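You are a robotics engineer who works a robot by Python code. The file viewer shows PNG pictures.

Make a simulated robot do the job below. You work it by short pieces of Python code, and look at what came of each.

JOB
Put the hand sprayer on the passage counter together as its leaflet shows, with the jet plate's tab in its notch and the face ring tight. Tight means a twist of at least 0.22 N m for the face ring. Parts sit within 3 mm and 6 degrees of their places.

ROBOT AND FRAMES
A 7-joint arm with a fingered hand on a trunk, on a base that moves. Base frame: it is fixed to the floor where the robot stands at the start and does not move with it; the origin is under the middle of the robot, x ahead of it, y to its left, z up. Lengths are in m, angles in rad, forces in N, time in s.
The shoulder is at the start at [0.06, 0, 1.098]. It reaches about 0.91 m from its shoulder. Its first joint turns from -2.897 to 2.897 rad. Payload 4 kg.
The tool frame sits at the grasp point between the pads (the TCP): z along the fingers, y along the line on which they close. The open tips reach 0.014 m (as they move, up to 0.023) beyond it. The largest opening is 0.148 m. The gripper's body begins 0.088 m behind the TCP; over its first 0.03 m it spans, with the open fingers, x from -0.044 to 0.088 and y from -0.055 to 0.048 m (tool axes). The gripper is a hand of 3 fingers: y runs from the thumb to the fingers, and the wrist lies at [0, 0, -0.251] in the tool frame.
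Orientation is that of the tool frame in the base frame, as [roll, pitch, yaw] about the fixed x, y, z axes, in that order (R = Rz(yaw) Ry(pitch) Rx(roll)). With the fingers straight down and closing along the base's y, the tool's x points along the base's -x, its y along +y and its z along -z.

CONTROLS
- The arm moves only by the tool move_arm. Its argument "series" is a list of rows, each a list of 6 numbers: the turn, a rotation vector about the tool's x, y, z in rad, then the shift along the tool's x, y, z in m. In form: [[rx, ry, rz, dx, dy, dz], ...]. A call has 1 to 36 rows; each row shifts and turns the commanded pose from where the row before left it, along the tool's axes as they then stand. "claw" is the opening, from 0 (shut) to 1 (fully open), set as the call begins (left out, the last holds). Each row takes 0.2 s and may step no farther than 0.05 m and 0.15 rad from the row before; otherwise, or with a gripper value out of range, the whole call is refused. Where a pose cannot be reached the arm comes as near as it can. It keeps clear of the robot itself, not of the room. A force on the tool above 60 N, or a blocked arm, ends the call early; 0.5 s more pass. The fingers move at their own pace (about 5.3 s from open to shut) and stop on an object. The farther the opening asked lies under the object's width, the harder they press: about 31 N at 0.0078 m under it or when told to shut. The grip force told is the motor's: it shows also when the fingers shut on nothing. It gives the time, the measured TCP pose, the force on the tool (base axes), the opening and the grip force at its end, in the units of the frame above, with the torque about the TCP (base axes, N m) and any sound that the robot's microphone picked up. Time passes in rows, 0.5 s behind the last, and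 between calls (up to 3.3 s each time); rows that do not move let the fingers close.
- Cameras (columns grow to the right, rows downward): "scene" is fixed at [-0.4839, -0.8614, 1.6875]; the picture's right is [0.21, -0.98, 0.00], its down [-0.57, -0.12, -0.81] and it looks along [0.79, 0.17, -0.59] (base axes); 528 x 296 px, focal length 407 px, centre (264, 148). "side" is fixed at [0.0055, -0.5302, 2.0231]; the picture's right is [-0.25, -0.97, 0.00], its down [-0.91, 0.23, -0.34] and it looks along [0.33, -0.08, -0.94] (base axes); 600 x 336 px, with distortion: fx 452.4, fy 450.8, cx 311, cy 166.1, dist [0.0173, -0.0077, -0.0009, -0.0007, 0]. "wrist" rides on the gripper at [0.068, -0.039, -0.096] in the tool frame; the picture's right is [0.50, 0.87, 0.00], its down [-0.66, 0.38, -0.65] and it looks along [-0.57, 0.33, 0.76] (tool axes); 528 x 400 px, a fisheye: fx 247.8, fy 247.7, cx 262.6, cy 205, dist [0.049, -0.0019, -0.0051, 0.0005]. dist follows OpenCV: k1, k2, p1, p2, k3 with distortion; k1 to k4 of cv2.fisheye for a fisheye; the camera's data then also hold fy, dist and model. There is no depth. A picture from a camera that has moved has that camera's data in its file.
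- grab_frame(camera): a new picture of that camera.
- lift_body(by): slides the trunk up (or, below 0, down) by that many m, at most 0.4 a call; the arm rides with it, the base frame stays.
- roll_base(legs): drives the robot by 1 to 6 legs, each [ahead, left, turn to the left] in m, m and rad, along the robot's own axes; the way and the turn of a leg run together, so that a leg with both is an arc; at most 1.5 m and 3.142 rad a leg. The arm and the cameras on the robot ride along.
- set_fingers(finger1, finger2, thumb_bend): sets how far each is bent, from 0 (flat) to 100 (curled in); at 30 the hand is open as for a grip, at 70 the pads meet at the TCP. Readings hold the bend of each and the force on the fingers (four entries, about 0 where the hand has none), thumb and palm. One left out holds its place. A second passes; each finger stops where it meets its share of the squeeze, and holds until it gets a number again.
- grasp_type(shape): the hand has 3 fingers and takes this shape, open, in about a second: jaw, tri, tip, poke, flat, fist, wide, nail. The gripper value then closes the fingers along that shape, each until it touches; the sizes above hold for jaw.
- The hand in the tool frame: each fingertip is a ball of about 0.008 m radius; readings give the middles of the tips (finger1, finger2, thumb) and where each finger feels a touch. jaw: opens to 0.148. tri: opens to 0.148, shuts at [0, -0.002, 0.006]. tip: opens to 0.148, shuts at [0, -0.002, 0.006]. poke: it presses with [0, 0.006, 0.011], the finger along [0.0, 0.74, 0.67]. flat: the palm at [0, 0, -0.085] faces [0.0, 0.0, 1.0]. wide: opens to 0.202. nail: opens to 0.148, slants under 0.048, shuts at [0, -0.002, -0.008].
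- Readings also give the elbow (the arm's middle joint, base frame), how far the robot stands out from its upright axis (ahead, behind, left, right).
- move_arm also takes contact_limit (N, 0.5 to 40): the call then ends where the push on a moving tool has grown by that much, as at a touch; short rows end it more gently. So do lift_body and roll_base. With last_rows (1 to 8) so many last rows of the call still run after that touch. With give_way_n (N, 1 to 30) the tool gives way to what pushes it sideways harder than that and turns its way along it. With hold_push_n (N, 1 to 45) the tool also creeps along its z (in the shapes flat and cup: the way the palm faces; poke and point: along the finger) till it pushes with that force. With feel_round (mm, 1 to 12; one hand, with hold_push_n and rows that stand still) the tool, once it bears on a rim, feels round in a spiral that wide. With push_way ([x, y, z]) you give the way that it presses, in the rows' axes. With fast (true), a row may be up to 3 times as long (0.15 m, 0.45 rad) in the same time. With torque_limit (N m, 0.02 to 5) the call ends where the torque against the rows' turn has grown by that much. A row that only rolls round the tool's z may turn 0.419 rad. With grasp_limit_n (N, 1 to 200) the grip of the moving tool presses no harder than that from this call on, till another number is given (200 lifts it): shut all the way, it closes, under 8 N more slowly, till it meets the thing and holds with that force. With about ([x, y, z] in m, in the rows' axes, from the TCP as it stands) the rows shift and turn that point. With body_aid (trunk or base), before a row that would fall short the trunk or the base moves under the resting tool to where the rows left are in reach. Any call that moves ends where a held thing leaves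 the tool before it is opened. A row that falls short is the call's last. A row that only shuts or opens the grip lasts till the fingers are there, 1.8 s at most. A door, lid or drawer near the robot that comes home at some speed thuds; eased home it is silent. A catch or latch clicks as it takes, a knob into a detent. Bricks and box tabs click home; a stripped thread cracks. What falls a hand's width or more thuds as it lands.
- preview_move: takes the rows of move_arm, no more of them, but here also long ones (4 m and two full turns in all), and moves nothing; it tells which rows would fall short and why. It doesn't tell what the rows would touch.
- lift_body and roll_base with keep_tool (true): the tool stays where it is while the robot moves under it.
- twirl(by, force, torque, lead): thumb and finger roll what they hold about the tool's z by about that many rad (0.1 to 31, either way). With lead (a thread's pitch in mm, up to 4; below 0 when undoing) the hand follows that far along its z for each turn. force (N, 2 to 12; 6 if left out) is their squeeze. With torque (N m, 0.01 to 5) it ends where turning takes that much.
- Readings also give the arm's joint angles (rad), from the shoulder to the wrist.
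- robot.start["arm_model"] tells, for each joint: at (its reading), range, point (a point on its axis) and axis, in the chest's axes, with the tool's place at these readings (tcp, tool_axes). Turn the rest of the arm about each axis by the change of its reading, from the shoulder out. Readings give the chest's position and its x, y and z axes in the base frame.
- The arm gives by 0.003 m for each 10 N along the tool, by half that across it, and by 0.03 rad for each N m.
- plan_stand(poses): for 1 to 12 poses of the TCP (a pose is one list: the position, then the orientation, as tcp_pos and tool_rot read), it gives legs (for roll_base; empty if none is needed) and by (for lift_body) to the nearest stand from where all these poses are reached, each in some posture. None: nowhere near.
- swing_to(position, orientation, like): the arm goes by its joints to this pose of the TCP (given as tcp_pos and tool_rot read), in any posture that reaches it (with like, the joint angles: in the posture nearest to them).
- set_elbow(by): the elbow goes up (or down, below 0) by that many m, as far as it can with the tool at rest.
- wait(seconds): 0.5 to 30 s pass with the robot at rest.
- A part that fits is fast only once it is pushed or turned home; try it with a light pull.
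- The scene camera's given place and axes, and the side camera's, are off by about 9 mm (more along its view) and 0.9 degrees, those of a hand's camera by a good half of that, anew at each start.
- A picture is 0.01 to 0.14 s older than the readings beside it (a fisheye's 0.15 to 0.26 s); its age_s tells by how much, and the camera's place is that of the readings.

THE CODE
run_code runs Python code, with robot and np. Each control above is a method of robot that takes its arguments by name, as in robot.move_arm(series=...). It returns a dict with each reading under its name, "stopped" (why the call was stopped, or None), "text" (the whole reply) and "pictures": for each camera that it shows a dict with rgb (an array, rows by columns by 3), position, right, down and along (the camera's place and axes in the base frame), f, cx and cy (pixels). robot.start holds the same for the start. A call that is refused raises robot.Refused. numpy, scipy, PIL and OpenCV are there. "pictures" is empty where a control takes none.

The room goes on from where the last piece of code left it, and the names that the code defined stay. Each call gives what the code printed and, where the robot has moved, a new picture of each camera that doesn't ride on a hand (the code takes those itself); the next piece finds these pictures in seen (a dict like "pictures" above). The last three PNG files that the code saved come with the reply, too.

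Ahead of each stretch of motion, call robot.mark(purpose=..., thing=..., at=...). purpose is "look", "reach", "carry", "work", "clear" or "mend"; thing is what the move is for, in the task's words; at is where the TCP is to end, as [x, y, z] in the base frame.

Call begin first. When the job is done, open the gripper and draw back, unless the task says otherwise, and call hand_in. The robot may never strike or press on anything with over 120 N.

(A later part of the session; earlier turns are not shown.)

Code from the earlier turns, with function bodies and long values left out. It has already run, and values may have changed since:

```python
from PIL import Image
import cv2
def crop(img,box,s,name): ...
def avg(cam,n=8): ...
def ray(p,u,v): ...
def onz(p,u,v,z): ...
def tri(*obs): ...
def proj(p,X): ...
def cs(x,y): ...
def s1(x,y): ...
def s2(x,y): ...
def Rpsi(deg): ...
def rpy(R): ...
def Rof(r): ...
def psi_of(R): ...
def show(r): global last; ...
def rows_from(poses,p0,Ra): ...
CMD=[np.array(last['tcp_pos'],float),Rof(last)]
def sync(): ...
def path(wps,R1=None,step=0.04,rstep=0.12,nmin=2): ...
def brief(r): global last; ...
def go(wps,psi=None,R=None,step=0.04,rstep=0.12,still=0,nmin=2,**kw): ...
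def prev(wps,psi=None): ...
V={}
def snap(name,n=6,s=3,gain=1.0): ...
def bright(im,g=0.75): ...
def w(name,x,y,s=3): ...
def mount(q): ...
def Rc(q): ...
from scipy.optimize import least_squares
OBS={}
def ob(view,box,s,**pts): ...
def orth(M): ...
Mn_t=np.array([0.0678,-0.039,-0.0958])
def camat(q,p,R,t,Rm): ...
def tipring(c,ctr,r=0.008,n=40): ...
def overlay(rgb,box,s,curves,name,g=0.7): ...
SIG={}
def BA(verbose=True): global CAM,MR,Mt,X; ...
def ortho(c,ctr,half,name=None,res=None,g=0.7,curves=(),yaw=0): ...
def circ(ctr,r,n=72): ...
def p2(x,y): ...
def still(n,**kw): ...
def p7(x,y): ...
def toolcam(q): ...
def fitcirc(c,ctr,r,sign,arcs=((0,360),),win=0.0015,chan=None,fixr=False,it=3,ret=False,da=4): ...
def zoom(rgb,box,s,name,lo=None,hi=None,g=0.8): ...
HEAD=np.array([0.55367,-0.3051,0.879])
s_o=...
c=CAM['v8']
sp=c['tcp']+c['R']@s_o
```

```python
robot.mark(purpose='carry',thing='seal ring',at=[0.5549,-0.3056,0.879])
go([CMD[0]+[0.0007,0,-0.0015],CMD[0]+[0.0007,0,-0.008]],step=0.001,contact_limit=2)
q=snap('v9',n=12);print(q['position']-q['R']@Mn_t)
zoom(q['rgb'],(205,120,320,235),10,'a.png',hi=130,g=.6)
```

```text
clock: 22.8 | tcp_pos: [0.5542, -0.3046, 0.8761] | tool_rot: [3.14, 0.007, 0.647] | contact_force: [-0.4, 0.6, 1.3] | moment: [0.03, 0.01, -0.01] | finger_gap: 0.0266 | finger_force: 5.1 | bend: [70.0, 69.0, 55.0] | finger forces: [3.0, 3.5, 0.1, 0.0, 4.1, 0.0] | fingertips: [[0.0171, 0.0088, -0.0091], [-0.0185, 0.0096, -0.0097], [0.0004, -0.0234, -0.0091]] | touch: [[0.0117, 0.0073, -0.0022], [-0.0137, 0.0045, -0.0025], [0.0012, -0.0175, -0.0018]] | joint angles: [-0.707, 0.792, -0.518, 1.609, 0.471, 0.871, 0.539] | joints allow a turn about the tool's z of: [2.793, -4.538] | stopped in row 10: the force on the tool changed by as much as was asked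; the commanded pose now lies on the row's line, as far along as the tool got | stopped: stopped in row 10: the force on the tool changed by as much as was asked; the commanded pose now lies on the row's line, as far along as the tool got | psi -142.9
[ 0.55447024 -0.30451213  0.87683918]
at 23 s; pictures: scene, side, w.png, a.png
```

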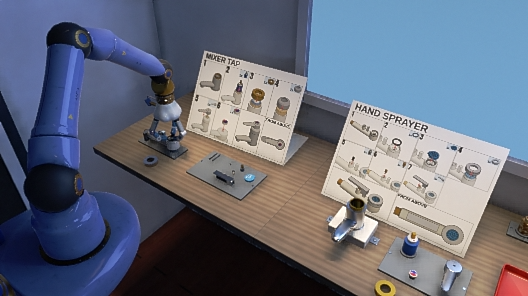

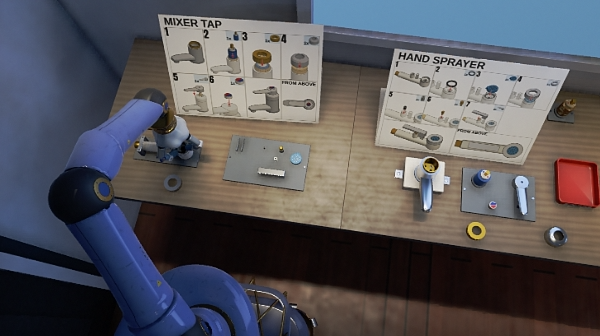

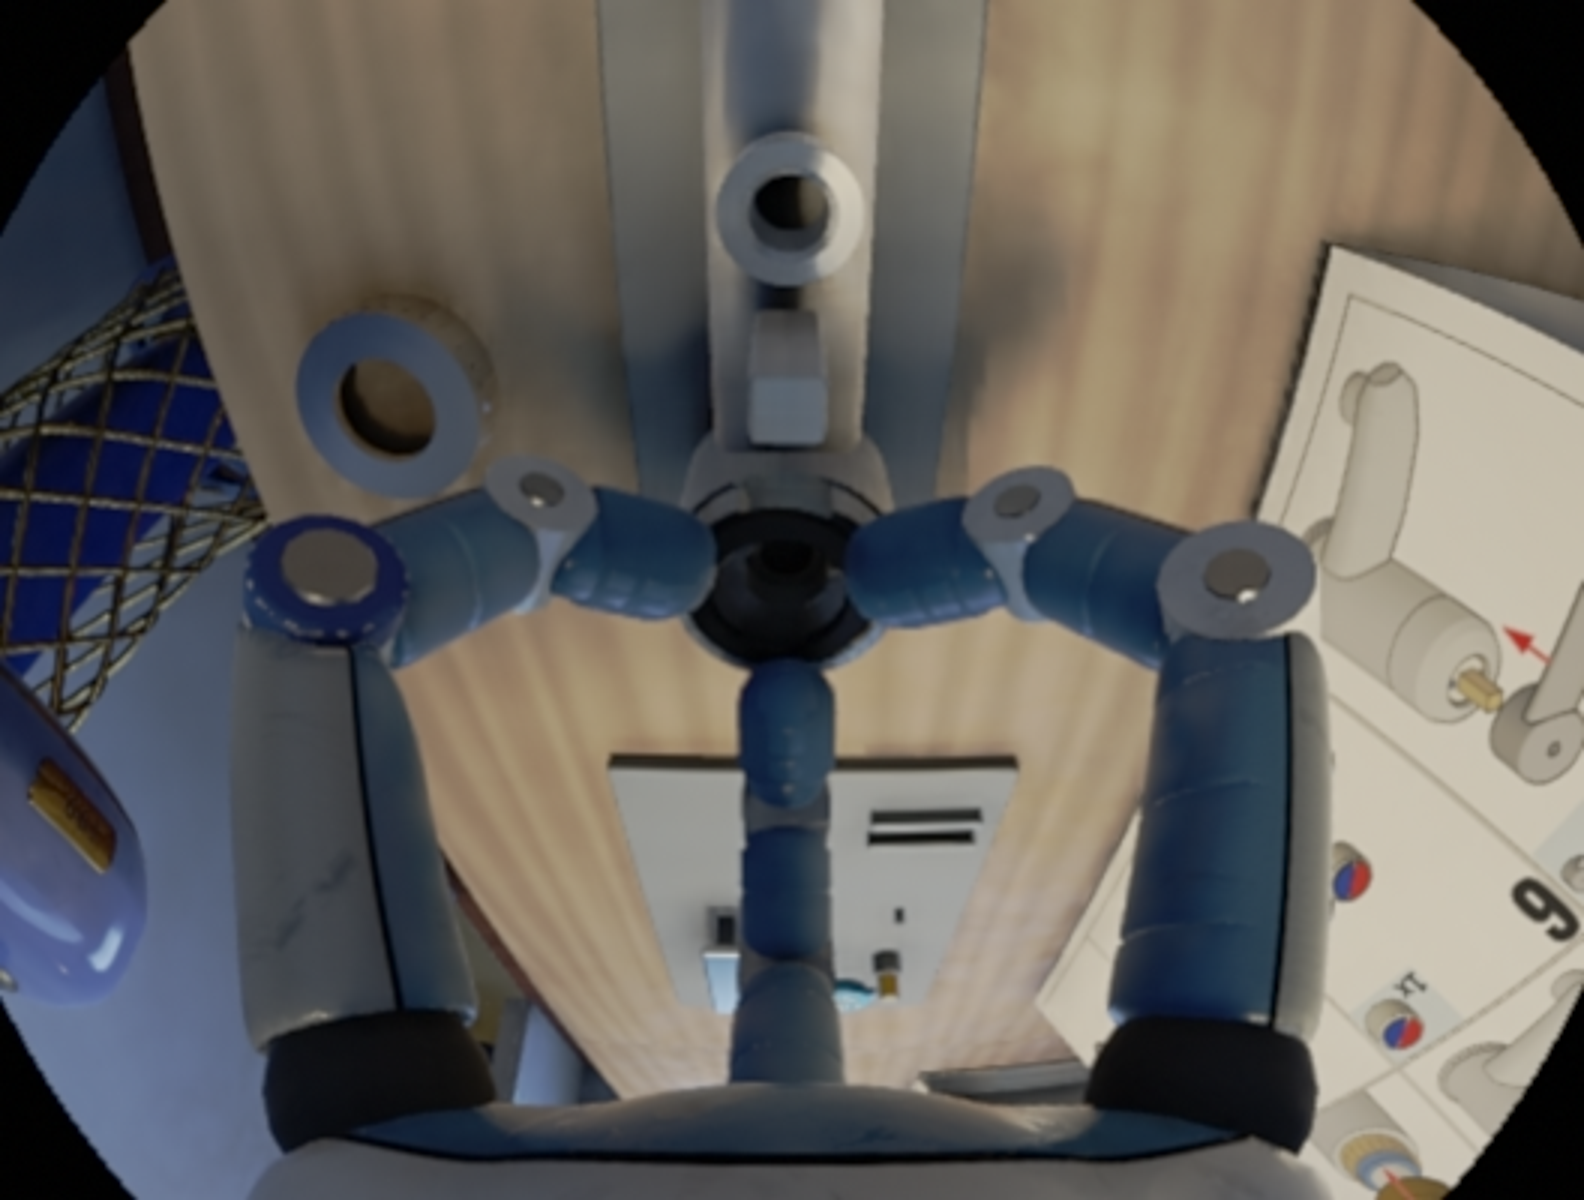

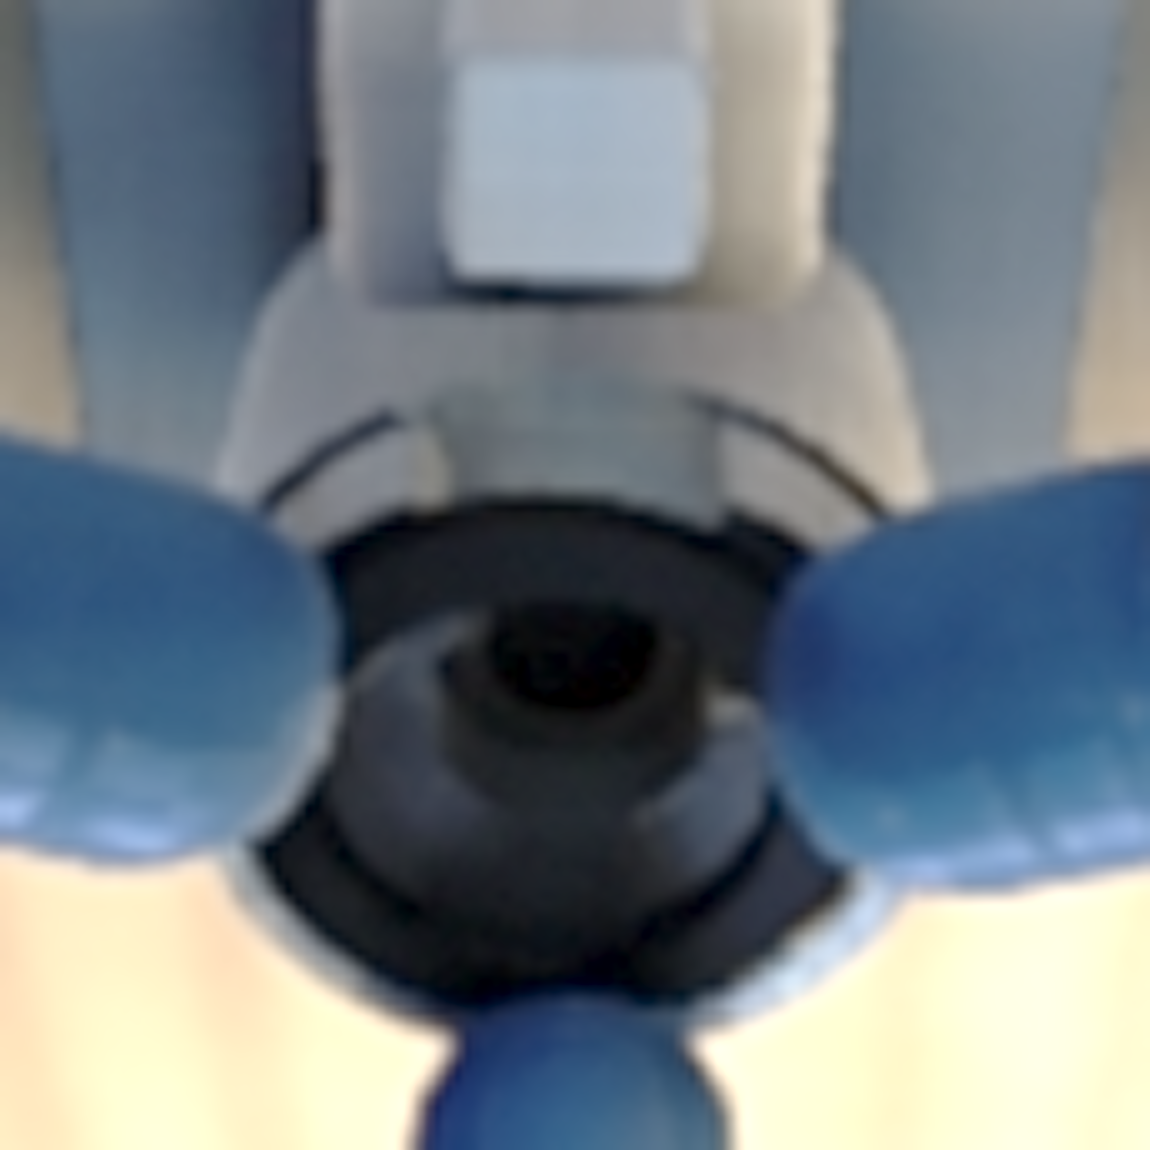

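```python
ob('v9',(205,120),10,nto1=(410,505),nto2=(729,505),post=(578,170),po1=(444,57),po2=(712,58),po3=(452,280),po4=(703,283))
ob('v9',(0,0),3,mat_fl=(608,767),mat_bl=(1019,769),plunger=(888,996),ring=(384,407),bore=(790,212))
BA(False);print(X['nto1'],X['nto2'],X['post'],X['bore'],CAM['v9']['tcp'])
c=toolcam(V['v9'])
def pz(box,s,x,y): return (box[0]+x/s-.5,box[1]+y/s-.5)
def fitpts(Pp,r=None):
    Pp=np.array(Pp);s=least_squares(lambda x:np.linalg.norm(Pp[:,:2]-x[:2],axis=1)-(x[2] if r is None else r),[*Pp[:,:2].mean(0),.02],x_scale=1e-3)
    print('  pts',(s.x[:2]*1e3).round(2),'dia %.2f'%(2e3*s.x[2]),(s.fun*1e3).round(2));return np.r_[s.x[:2],Pp[0,2]]
rim=[(410,505),(360,528),(325,552),(729,505),(770,527),(800,548),(222,880),(270,945),(350,1000),(430,1032),(720,1032),(790,1003),(860,955),(905,905)]
for z in [0.0005,-0.0005,-0.0015]:
    rc=fitpts([onz(c,*pz((205,120),10,*p),z) for p in rim])
cur=[proj(c,circ(fitpts([onz(c,*pz((205,120),10,*p),0) for p in rim]),r)) for r in (0.0197,0.0168)]
cur+=[proj(c,circ([-0.0007,-0.0011,z],r)) for z,r in ((0,0.016),(-0.002,0.016),(-0.002,0.0116))]
overlay(V['v9']['rgb']*1.6,(205,140,320,235),10,cur,'a.png',.55)
```

```text
cost 95.05075522812011 283 mount [ 1.1 -0.3 -3.8  6.2 -0.5 -7.3] sd [0.6 0.7 0.8 1.4 1.2 1.5]
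  res v7 ring [-1.1  0.9]
  res v8 mat_fr [ 1.4 -0.1]
[ 0.55379324 -0.28613837  0.87863869] [ 0.56743327 -0.29213064  0.87796169] [ 0.56952598 -0.26857163  0.88958251] [ 0.57848552 -0.24731125  0.8792336 ] [ 0.55400408 -0.3047866   0.87638595]
  pts [-2.34  1.32] dia 38.95 [ 0.05  0.   -0.13  0.14 -0.07 -0.25  0.24  0.25 -0.11 -0.35 -0.19 -0.03
  0.16  0.29]
  pts [-1.63  0.92] dia 38.56 [ 0.05  0.   -0.13  0.14 -0.07 -0.25  0.24  0.25 -0.11 -0.35 -0.19 -0.03
  0.16  0.28]
  pts [-0.92  0.51] dia 38.17 [ 0.05  0.   -0.13  0.14 -0.07 -0.25  0.24  0.25 -0.11 -0.35 -0.19 -0.03
  0.16  0.28]
  pts [-1.98  1.12] dia 38.75 [ 0.05  0.   -0.13  0.14 -0.07 -0.25  0.24  0.25 -0.11 -0.35 -0.19 -0.03
  0.16  0.28]
  pts [-1.98  1.12] dia 38.75 [ 0.05  0.   -0.13  0.14 -0.07 -0.25  0.24  0.25 -0.11 -0.35 -0.19 -0.03
  0.16  0.28]
at 23 s; pictures: a.png
```

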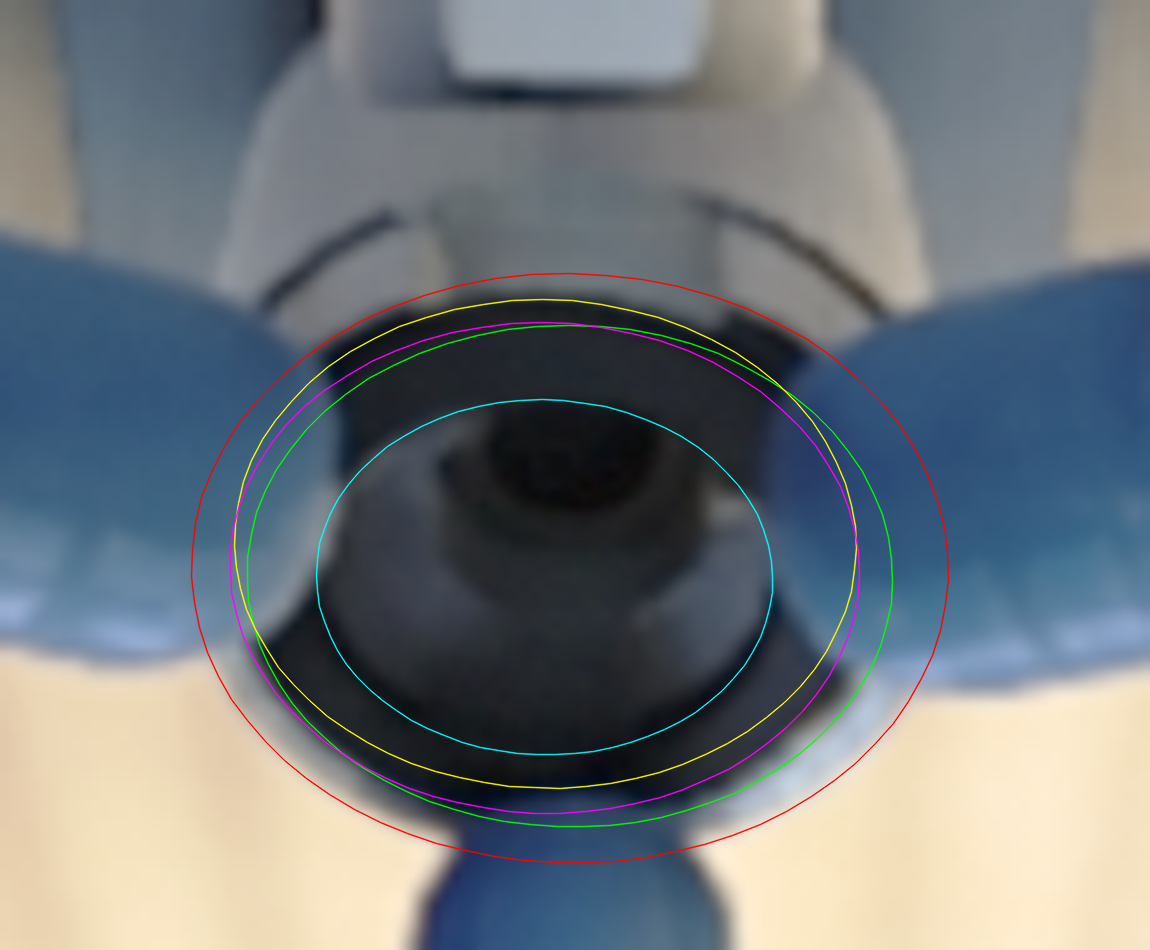

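```python
FW=np.array([-0.866,0.5,0]);RT=np.array([0.5,0.866,0])
d=(FW*0.0011+RT*0.0012)/2
r=brief(robot.move_arm(series=[[0,0,0,*d]]*2+[[0]*6]*4,hold_push_n=2));sync()
q=snap('v10',n=12);print(q['position']-q['R']@Mn_t)
zoom(q['rgb'],(205,120,320,235),10,'a.png',hi=130,g=.6)
```

```text
clock: 24.4 | tcp_pos: [0.5546, -0.3072, 0.8771] | tool_rot: [3.14, 0.007, 0.647] | contact_force: [-0.8, -0.5, 3.0] | mean force: [-0.23, -0.09, 0.75] | moment: [-0.01, -0.02, 0.04] | finger_gap: 0.0263 | finger_force: 5.1 | bend: [70.0, 69.0, 55.0] | finger forces: [2.9, 4.7, 0.0, 0.0, 4.6, 0.1] | fingertips: [[0.0171, 0.0088, -0.0091], [-0.0185, 0.0096, -0.0097], [0.0004, -0.0234, -0.0091]] | touch: [[0.0117, 0.0062, -0.0017], [-0.0146, 0.0072, -0.0006], [0.001, -0.0187, -0.0025]] | joint angles: [-0.703, 0.796, -0.517, 1.606, 0.473, 0.869, 0.536] | joints allow a turn about the tool's z of: [2.793, -4.538] | stopped: None | psi -142.9
[ 0.55467024 -0.30591213  0.87643918]
at 24 s; pictures: scene, side, w.png, a.png
```

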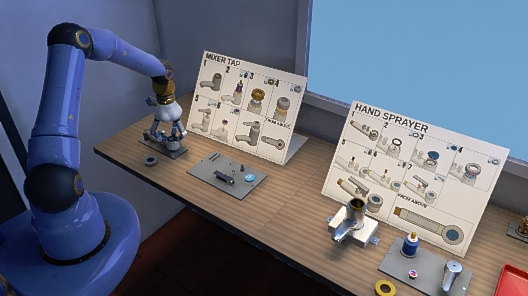

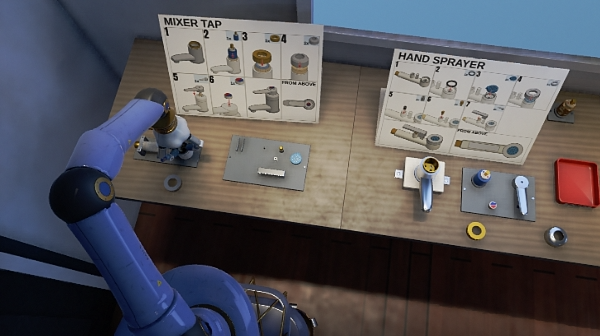

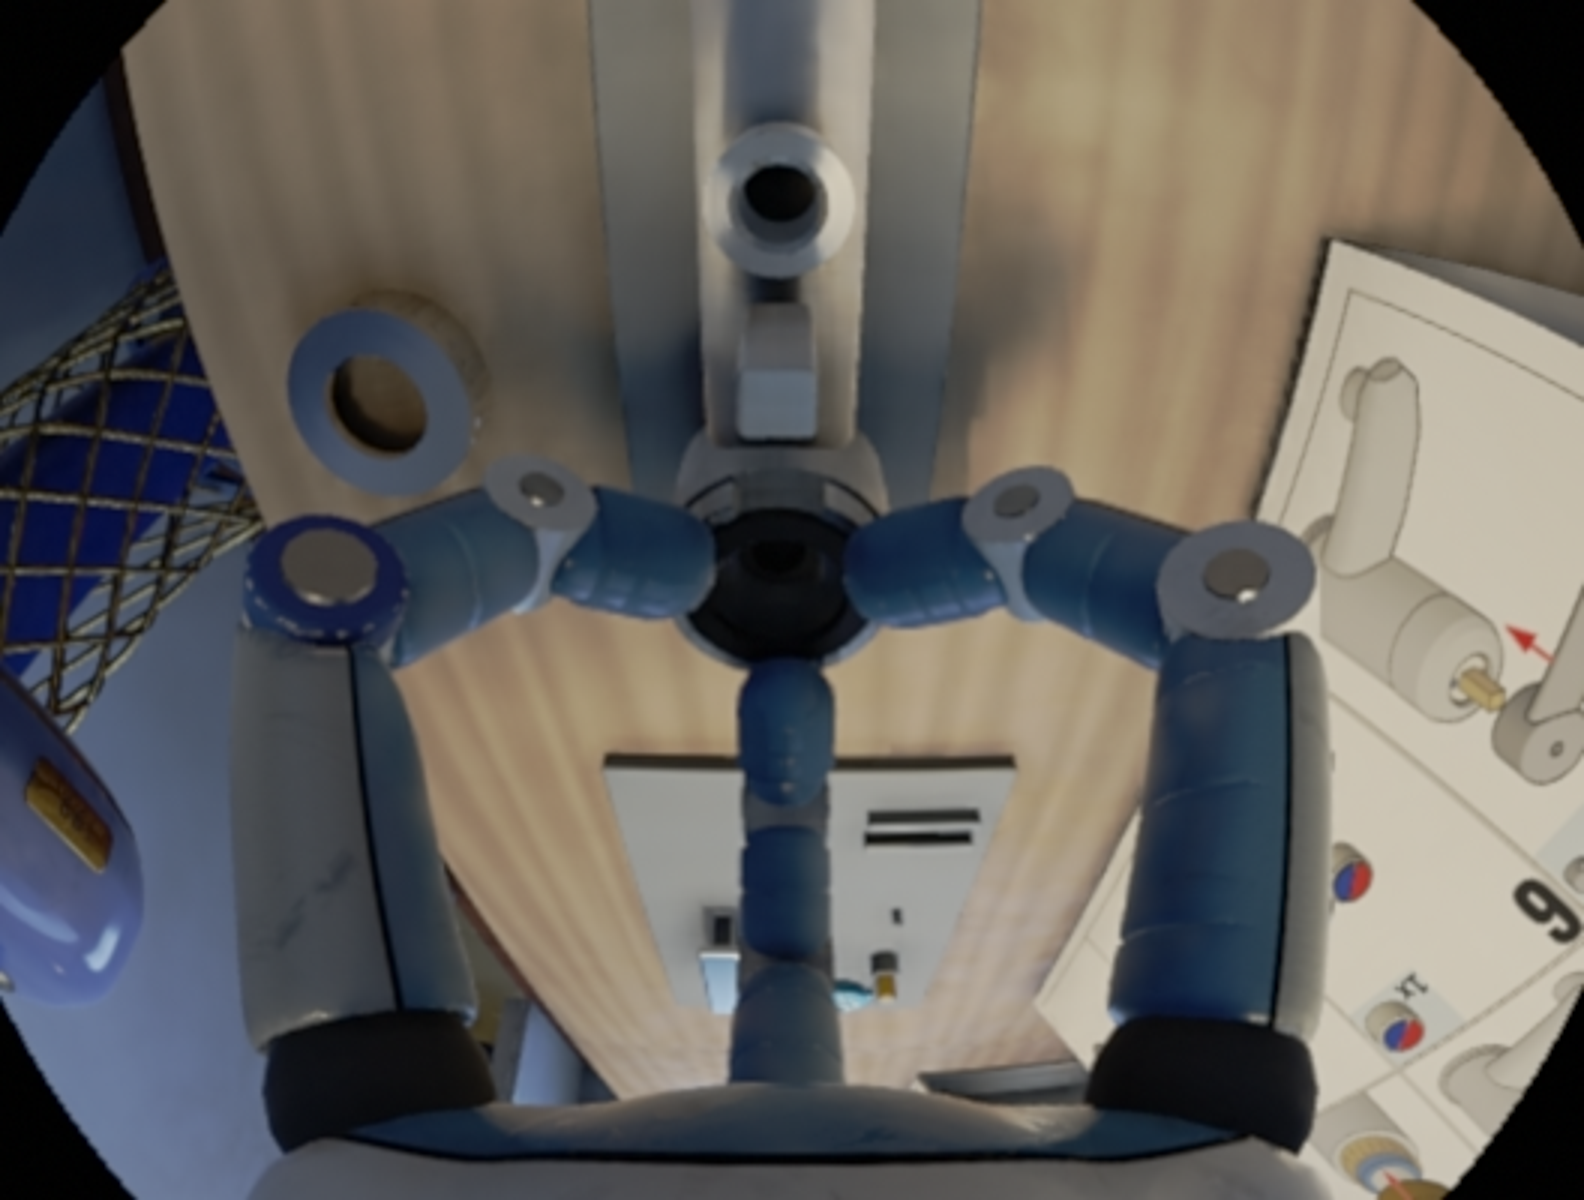

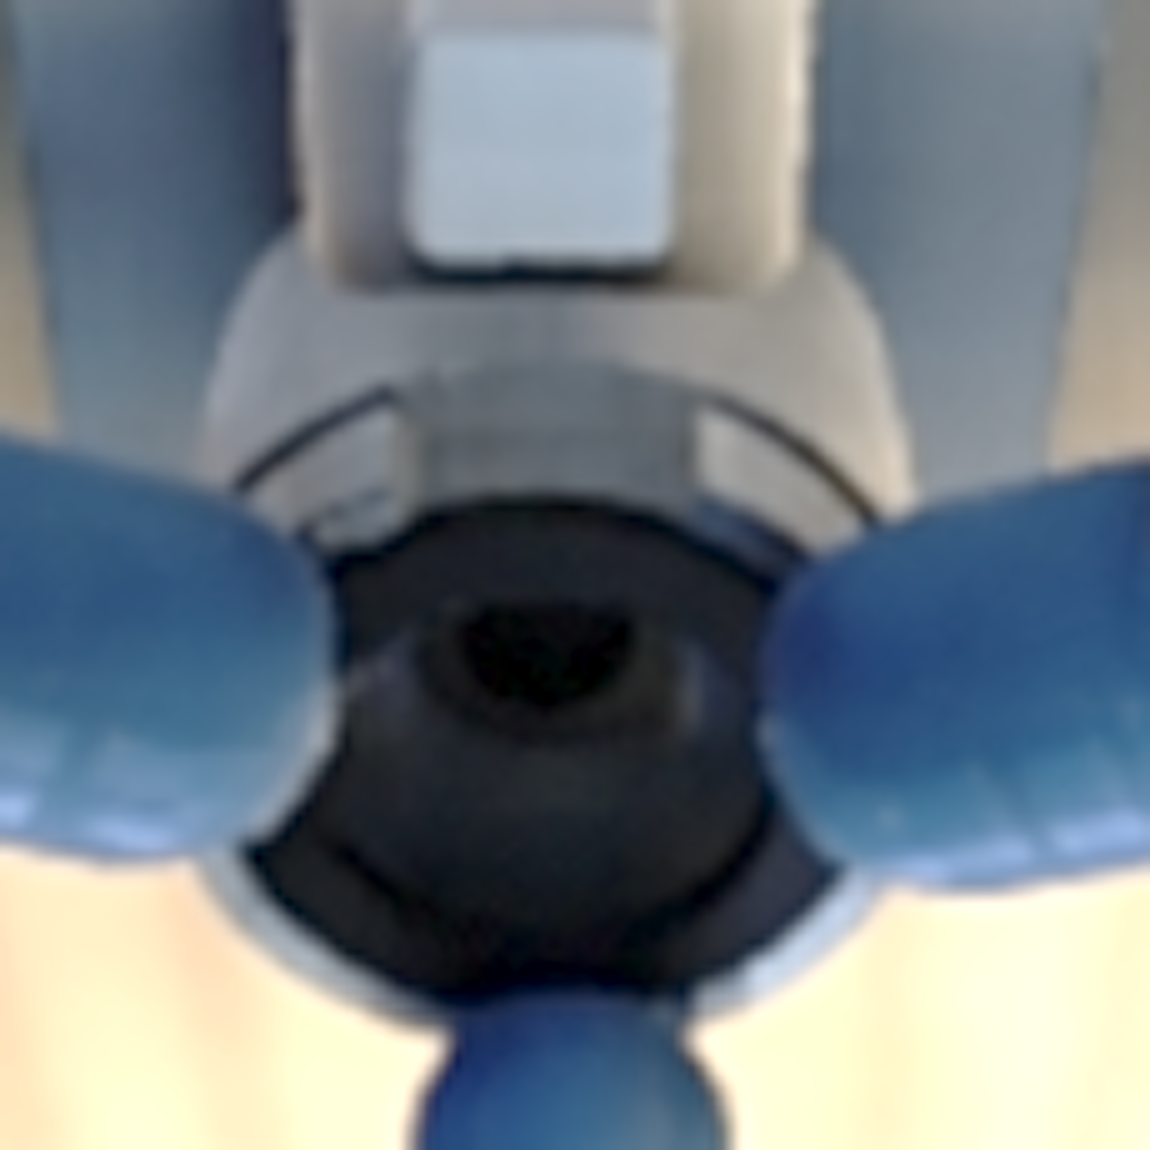

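```python
robot.mark(purpose='clear',thing='seal ring',at=[0.55,-0.316,0.905])
still(3,claw=0.042/0.1482)
go([CMD[0]+[0,0,0.012],CMD[0]+[-0.005,-0.013,0.03]],step=0.015)
q=snap('v11',n=8)
zoom(q['rgb'],(205,70,320,185),10,'a.png',g=.6)
```

```text
clock: 25.9 | tcp_pos: [0.5548, -0.3061, 0.8745] | tool_rot: [3.14, 0.007, 0.647] | contact_force: [-0.1, -0.5, 0.2] | mean force: [-0.07, -0.11, 1.5] | moment: [-0.07, 0.02, 0.0] | finger_gap: 0.0416 | finger_force: 0.1 | bend: [63.0, 63.0, 51.0] | finger forces: [0.0, 0.0, 0.1, 0.1, 0.0, 0.0] | fingertips: [[0.0252, 0.0151, -0.0076], [-0.0251, 0.0135, -0.0082], [-0.0001, -0.0292, -0.0084]] | joint angles: [-0.702, 0.798, -0.517, 1.607, 0.473, 0.869, 0.536] | joints allow a turn about the tool's z of: [2.793, -4.538] | stopped: None | psi -142.9
clock: 27.0 | tcp_pos: [0.5483, -0.3202, 0.9046] | tool_rot: [3.14, 0.007, 0.647] | contact_force: [0.5, 0.0, -0.4] | moment: [0.01, 0.04, 0.01] | finger_gap: 0.0415 | finger_force: 0.1 | bend: [63.0, 63.0, 51.0] | finger forces: [0.0, 0.0, 0.0, 0.0, 0.0, 0.0] | fingertips: [[0.0252, 0.0151, -0.0076], [-0.0251, 0.0135, -0.0082], [-0.0001, -0.0292, -0.0084]] | joint angles: [-0.696, 0.731, -0.539, 1.623, 0.442, 0.913, 0.527] | joints allow a turn about the tool's z of: [2.793, -4.538] | stopped: None | psi -142.9
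  meas-cmd mm [-1.3  0.  -2.5] rot [0. 0. 0.]
at 27 s; pictures: scene, side, w.png, a.png
```

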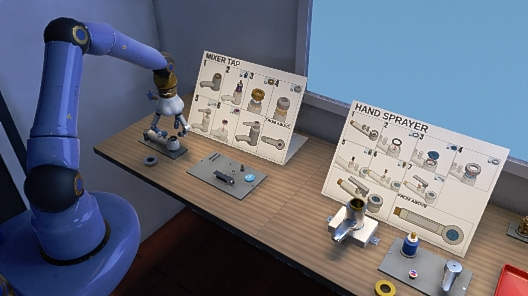

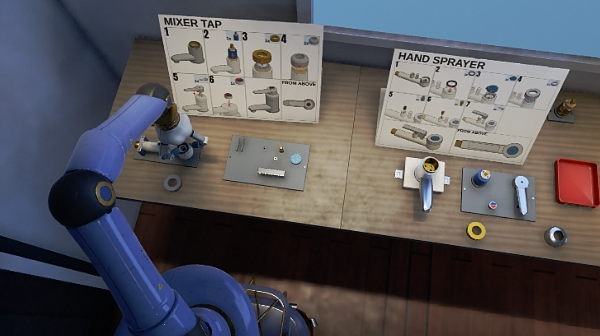

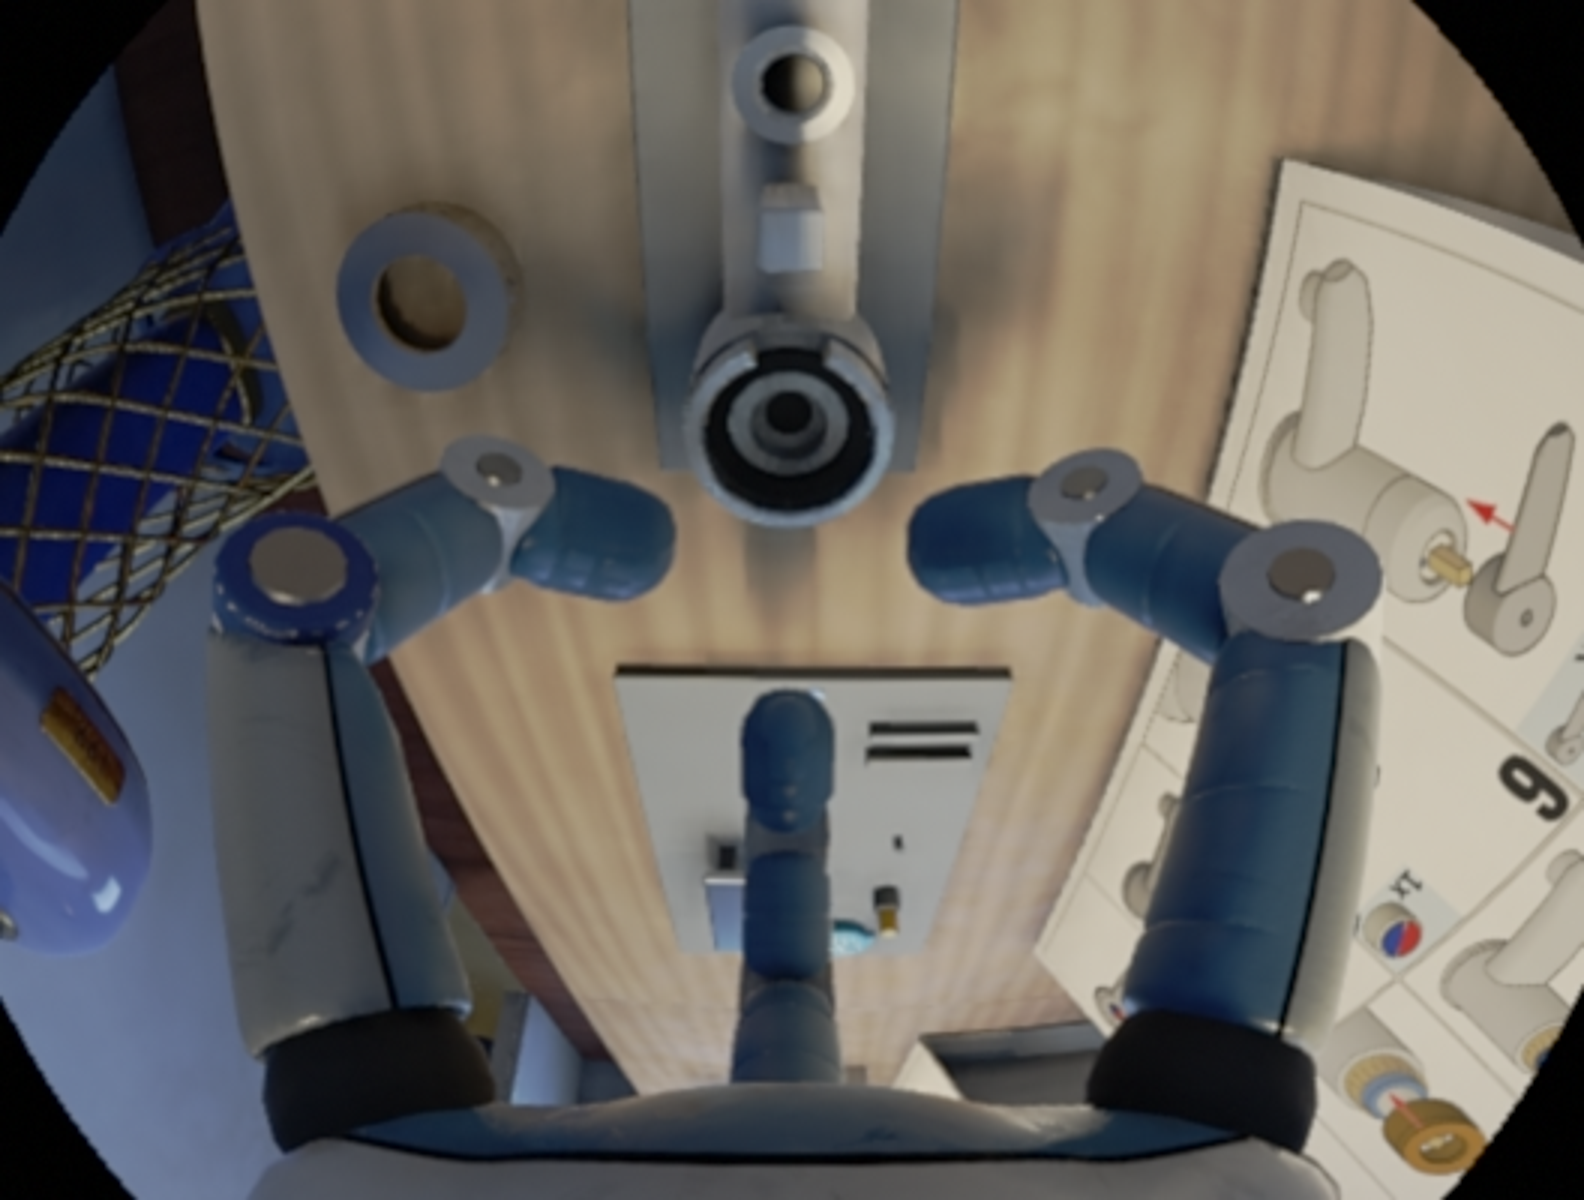

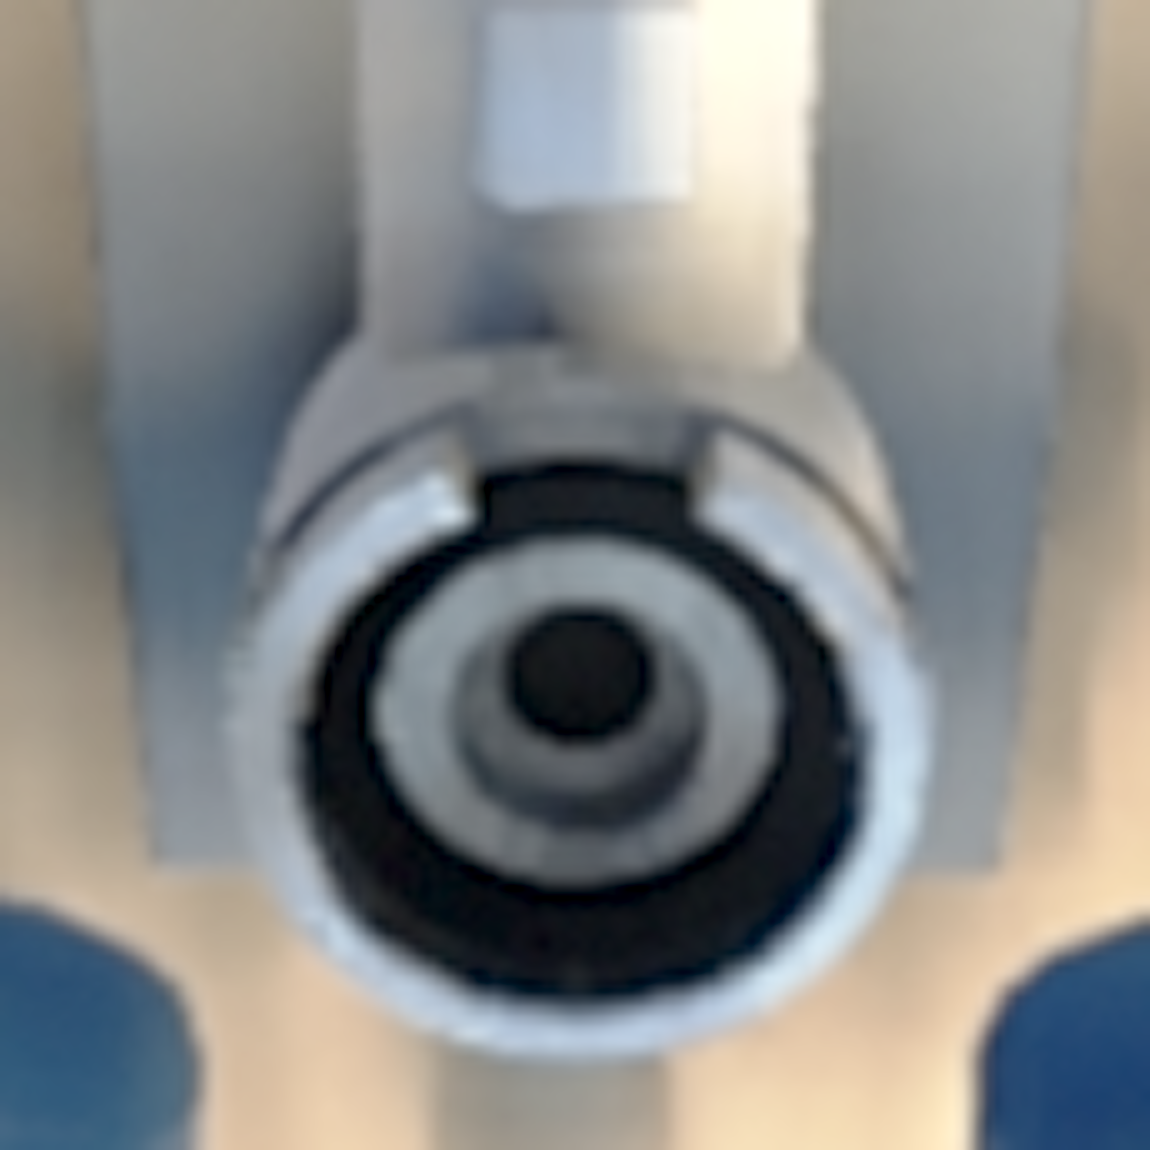

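```python
ob('v11',(205,70),10,nto1=(443,473),nto2=(722,478),head=(578,753),hole=(579,718),pl_fr=(152,863),pl_br=(1000,872),post=(588,108))
ob('v11',(0,0),3,mat_fl=(614,675),mat_bl=(1013,678),mat_fr=(679,951),mat_br=(924,955),plunger=(889,934),ring=(422,301),bore=(793,85))
ob('v10',(205,120),10,nto1=(392,490),nto2=(706,493),post=(541,150))
ob('v10',(0,0),3,mat_fl=(603,766),mat_bl=(1017,768),plunger=(886,997),bore=(779,201))
BA(False)
for k in ['nto1','nto2','head','hole','post','bore','ring','jet']: print(k,X[k].round(4))
for v in ['v9','v10','v11']: print(v,CAM[v]['tcp'].round(4))
z=X['head'][2]
h7,_=fitcirc(CAM['v7'],np.r_[HEAD[:2],z],0.0196,-1,arcs=((170,330),))
h11,_=fitcirc(CAM['v11'],np.r_[HEAD[:2],z],0.0168,1,arcs=((95,400),),win=.001)
fitcirc(CAM['v11'],np.r_[HEAD[:2],X['hole'][2]+.001],0.0112,-1)
a=[cv2.resize(ortho(CAM[v],X['jet'],0.028,curves=[0.016]),(600,600)) for v in ['v1','v2','v3','S']]
Image.fromarray(np.vstack([np.hstack(a[:2]),np.hstack(a[2:])])).save('a.png')
```

```text
cost 118.05130193419369 336 mount [ 0.7 -0.2 -3.6  6.8  0.1 -7. ] sd [0.6 0.7 0.8 1.3 1.2 1.4]
  res v8 mat_fr [ 1.3 -0.1]
nto1 [ 0.5537 -0.2867  0.8783]
nto2 [ 0.5672 -0.2927  0.8778]
head [ 0.5534 -0.3061  0.8751]
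hole [ 0.5533 -0.306   0.871 ]
post [ 0.5692 -0.2691  0.8893]
bore [ 0.5782 -0.2477  0.8784]
ring [ 0.4769 -0.254   0.8325]
jet [ 0.4591 -0.6038  0.8353]
v9 [ 0.5541 -0.3049  0.8766]
v10 [ 0.5547 -0.3065  0.8759]
v11 [ 0.5479 -0.3191  0.9043]
  circle [ 552.97 -306.63  875.15] dia 40.13 med res 0.05 40 / 40
  circle [ 553.77 -305.53  875.15] dia 34.06 med res 0.27 24 / 77
  circle [ 553.58 -305.55  871.95] dia 22.54 med res 0.14 90 / 90
at 27 s; pictures: a.png
```

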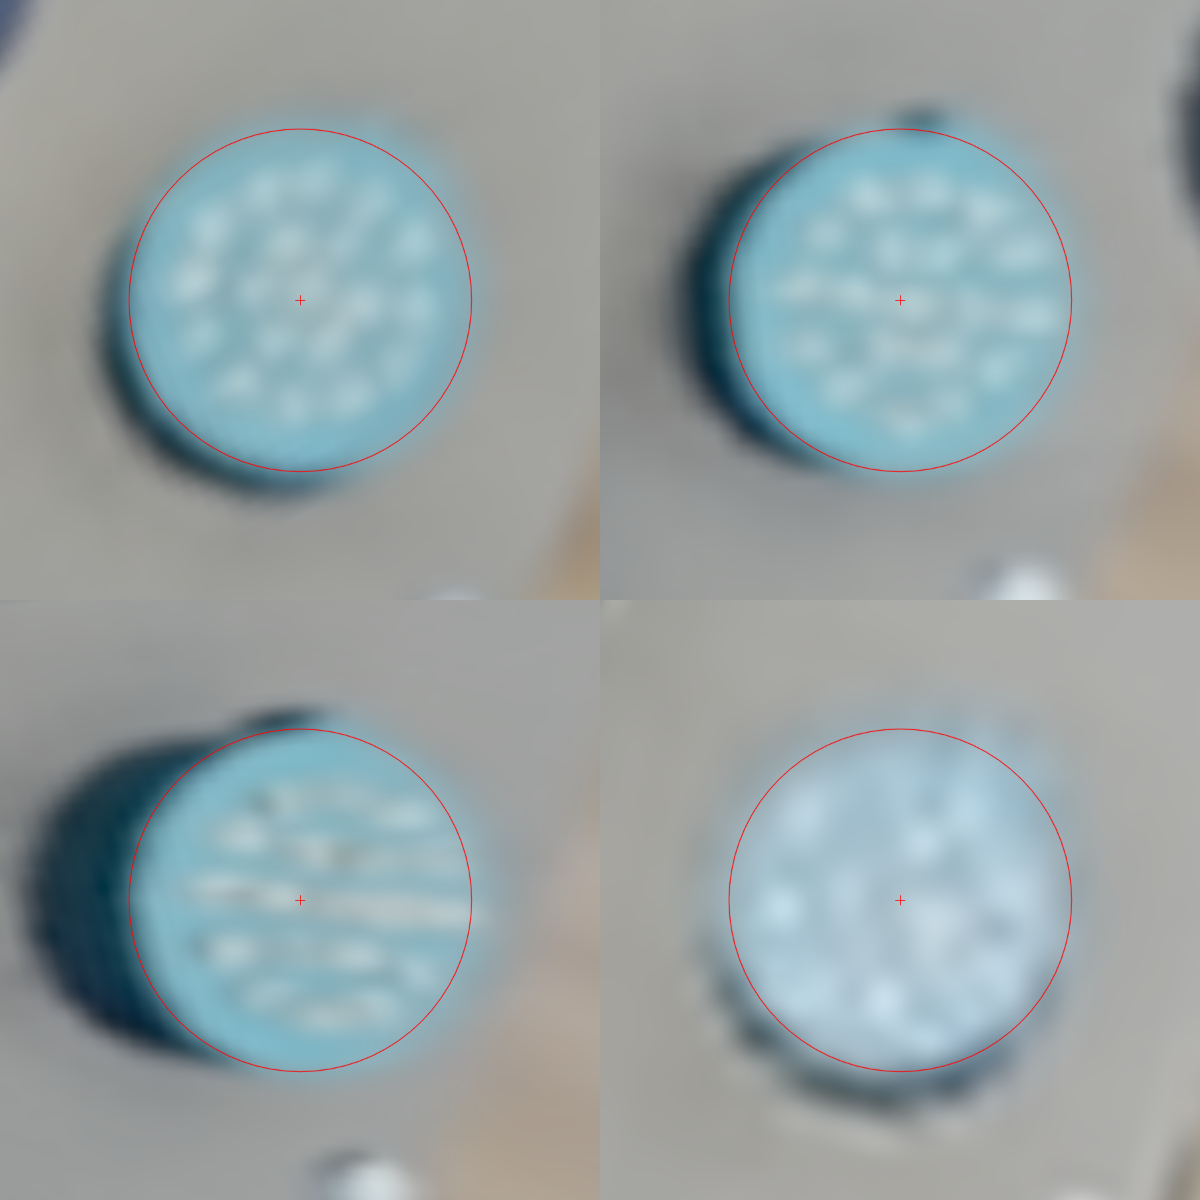

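```python
c=toolcam(V['v1'])
e1=np.array([.866,.5,0]);n1=np.array([.5,-.866,0])
def onfinger(x,y,off):
    o,d=ray(c,x/3-.5,y/3-.5);t=(off-o@n1)/(d@n1);p=o+t*d;return np.round([p@e1*1e3,p[2]*1e3],1)
for nm,a,b,b0 in [('v0 r82',(1268,399),(1320,578),(1215,1030)),('v1 r49',(1147,438),(1293,578),(1215,1030)),('v2 nail r31.7',(1097,481),(1311,579),(1215,1030)),('v3 r28.6',(1080,484),(1298,577),(1215,1030)),('v6 r19.5',(1020,504),(1238,580),(1215,1030))]:
    print(nm,onfinger(*a,0.009),onfinger(*b,0.010),onfinger(*b0,0.010))
def blue(im): return im[...,2]-im[...,0]
a=[]
for v in ['v1','v2','S','C']:
    cc=dict(CAM[v]);b=blue(cc['rgb']);cc['rgb']=np.repeat(np.clip((b+15)*3,0,255)[...,None],3,2)
    a.append(cv2.resize(ortho(cc,X['jet'],0.028,curves=[0.016],g=1),(500,500)))
Image.fromarray(np.vstack([np.hstack(a[:2]),np.hstack(a[2:])])).save('a.png')
zoom(V['v4']['rgb'],(180,265,250,335),14,'b.png')
```

```text
v0 r82 [ 78.  -17.2] [ 66.3 -49.7] [ 41.2 -86. ]
v1 r49 [ 60.6 -14.6] [ 63.9 -48.2] [ 41.2 -86. ]
v2 nail r31.7 [ 51.5 -19.1] [ 65.4 -49.3] [ 41.2 -86. ]
v3 r28.6 [ 49.3 -18.2] [ 64.4 -48.4] [ 41.2 -86. ]
v6 r19.5 [ 41. -17.] [ 58.9 -45.5] [ 41.2 -86. ]
at 27 s; pictures: a.png, b.png
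```

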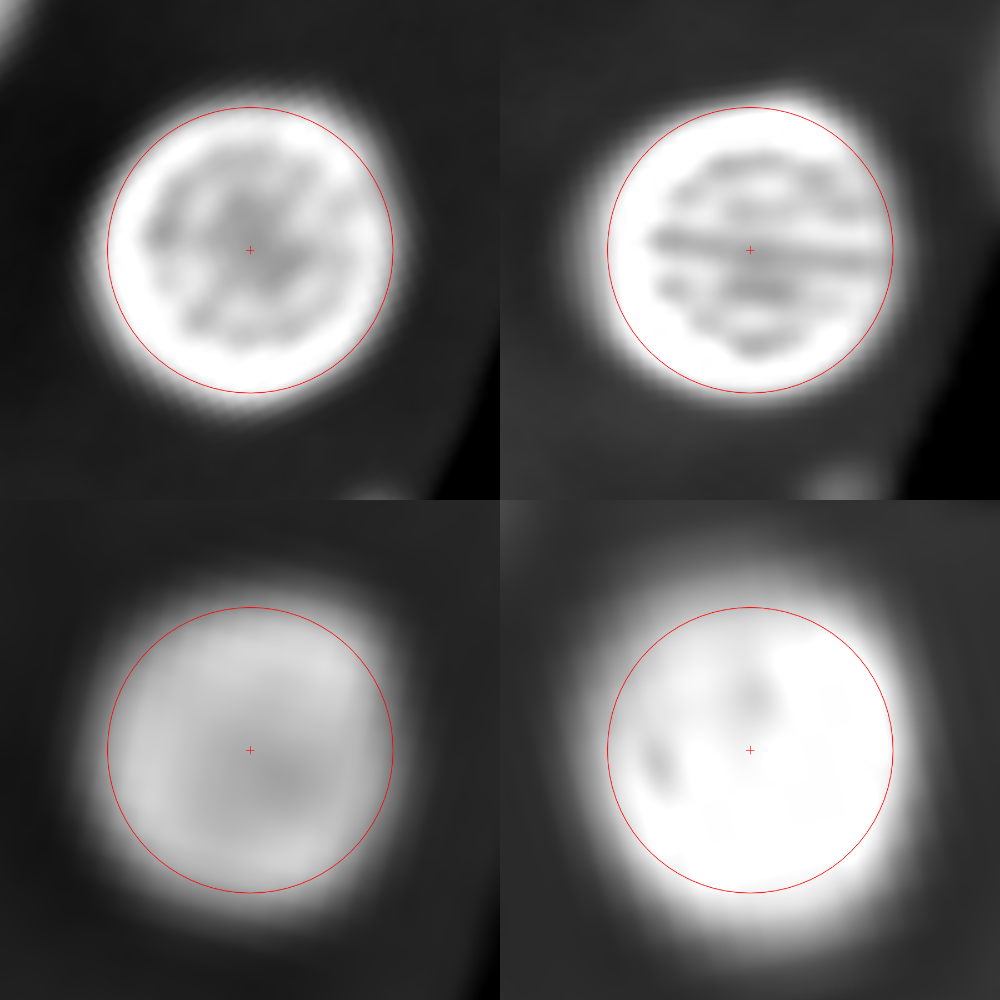

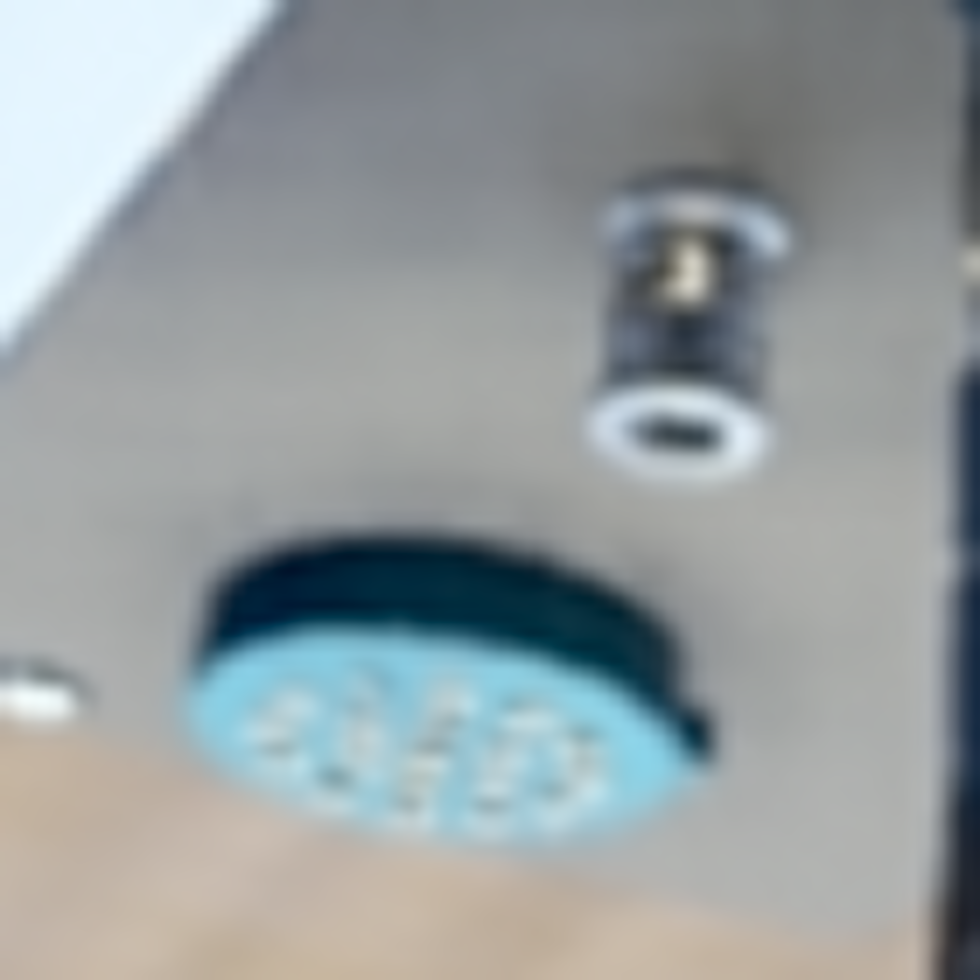

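```python
robot.mark(purpose='reach',thing='jet plate',at=[0.459,-0.604,0.843])
CMD[0]=CAM['v11']['tcp'].copy();CMD[1]=CAM['v11']['R'].copy()
prev([[0.51,-0.42,0.93],[0.459,-0.6035,0.895]],-248.5)
brief(robot.grasp_type(shape='tip'))
go([[0.51,-0.42,0.93],[0.459,-0.6035,0.895]],-248.5,claw=0.041/0.1482)
q=snap('v12',n=8)
zoom(q['rgb'],(205,90,320,205),10,'a.png',g=.8)
```

```text
19 every row is in reach
fingertips at the last pose, as now bent (base frame): [[0.454, -0.632, 0.904], [0.437, -0.585, 0.904], [0.486, -0.593, 0.904]]
clock: 27.9 | tcp_pos: [0.5484, -0.3201, 0.9045] | tool_rot: [3.14, 0.007, 0.647] | contact_force: [0.6, -0.4, -0.1] | moment: [-0.01, -0.02, -0.02] | finger_gap: 0.1408 | finger_force: 0.1 | bend: [32.0, 32.0, 32.0] | finger forces: [0.0, 0.0, 0.0, 0.1, 0.1, 0.0] | fingertips: [[0.0681, 0.0397, 0.007], [-0.0686, 0.0394, 0.0068], [-0.0001, -0.0816, 0.0061]] | joint angles: [-0.696, 0.733, -0.539, 1.623, 0.442, 0.915, 0.527] | stopped: None | psi -142.9
clock: 32.2 | tcp_pos: [0.4581, -0.6038, 0.8961] | tool_rot: [-3.135, 0.003, -1.199] | contact_force: [-0.2, -0.3, 0.2] | moment: [-0.01, -0.01, -0.02] | finger_gap: 0.0399 | finger_force: 0.1 | bend: [59.0, 59.0, 59.0] | finger forces: [0.0, 0.1, 0.0, 0.0, 0.0, 0.0] | fingertips: [[0.0237, 0.0138, 0.0067], [-0.0237, 0.0138, 0.0061], [-0.0004, -0.0276, 0.0055]] | joint angles: [-0.284, 0.934, -0.89, 1.532, 0.801, 1.072, 1.567] | joints allow a turn about the tool's z of: [1.571, -5.76] | stopped: None | psi 111.3
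  meas-cmd mm [-0.9 -0.3  1.1] rot [ 0.0052 -0.005  -0.0035]
at 32 s; pictures: scene, side, w.png, a.png
```

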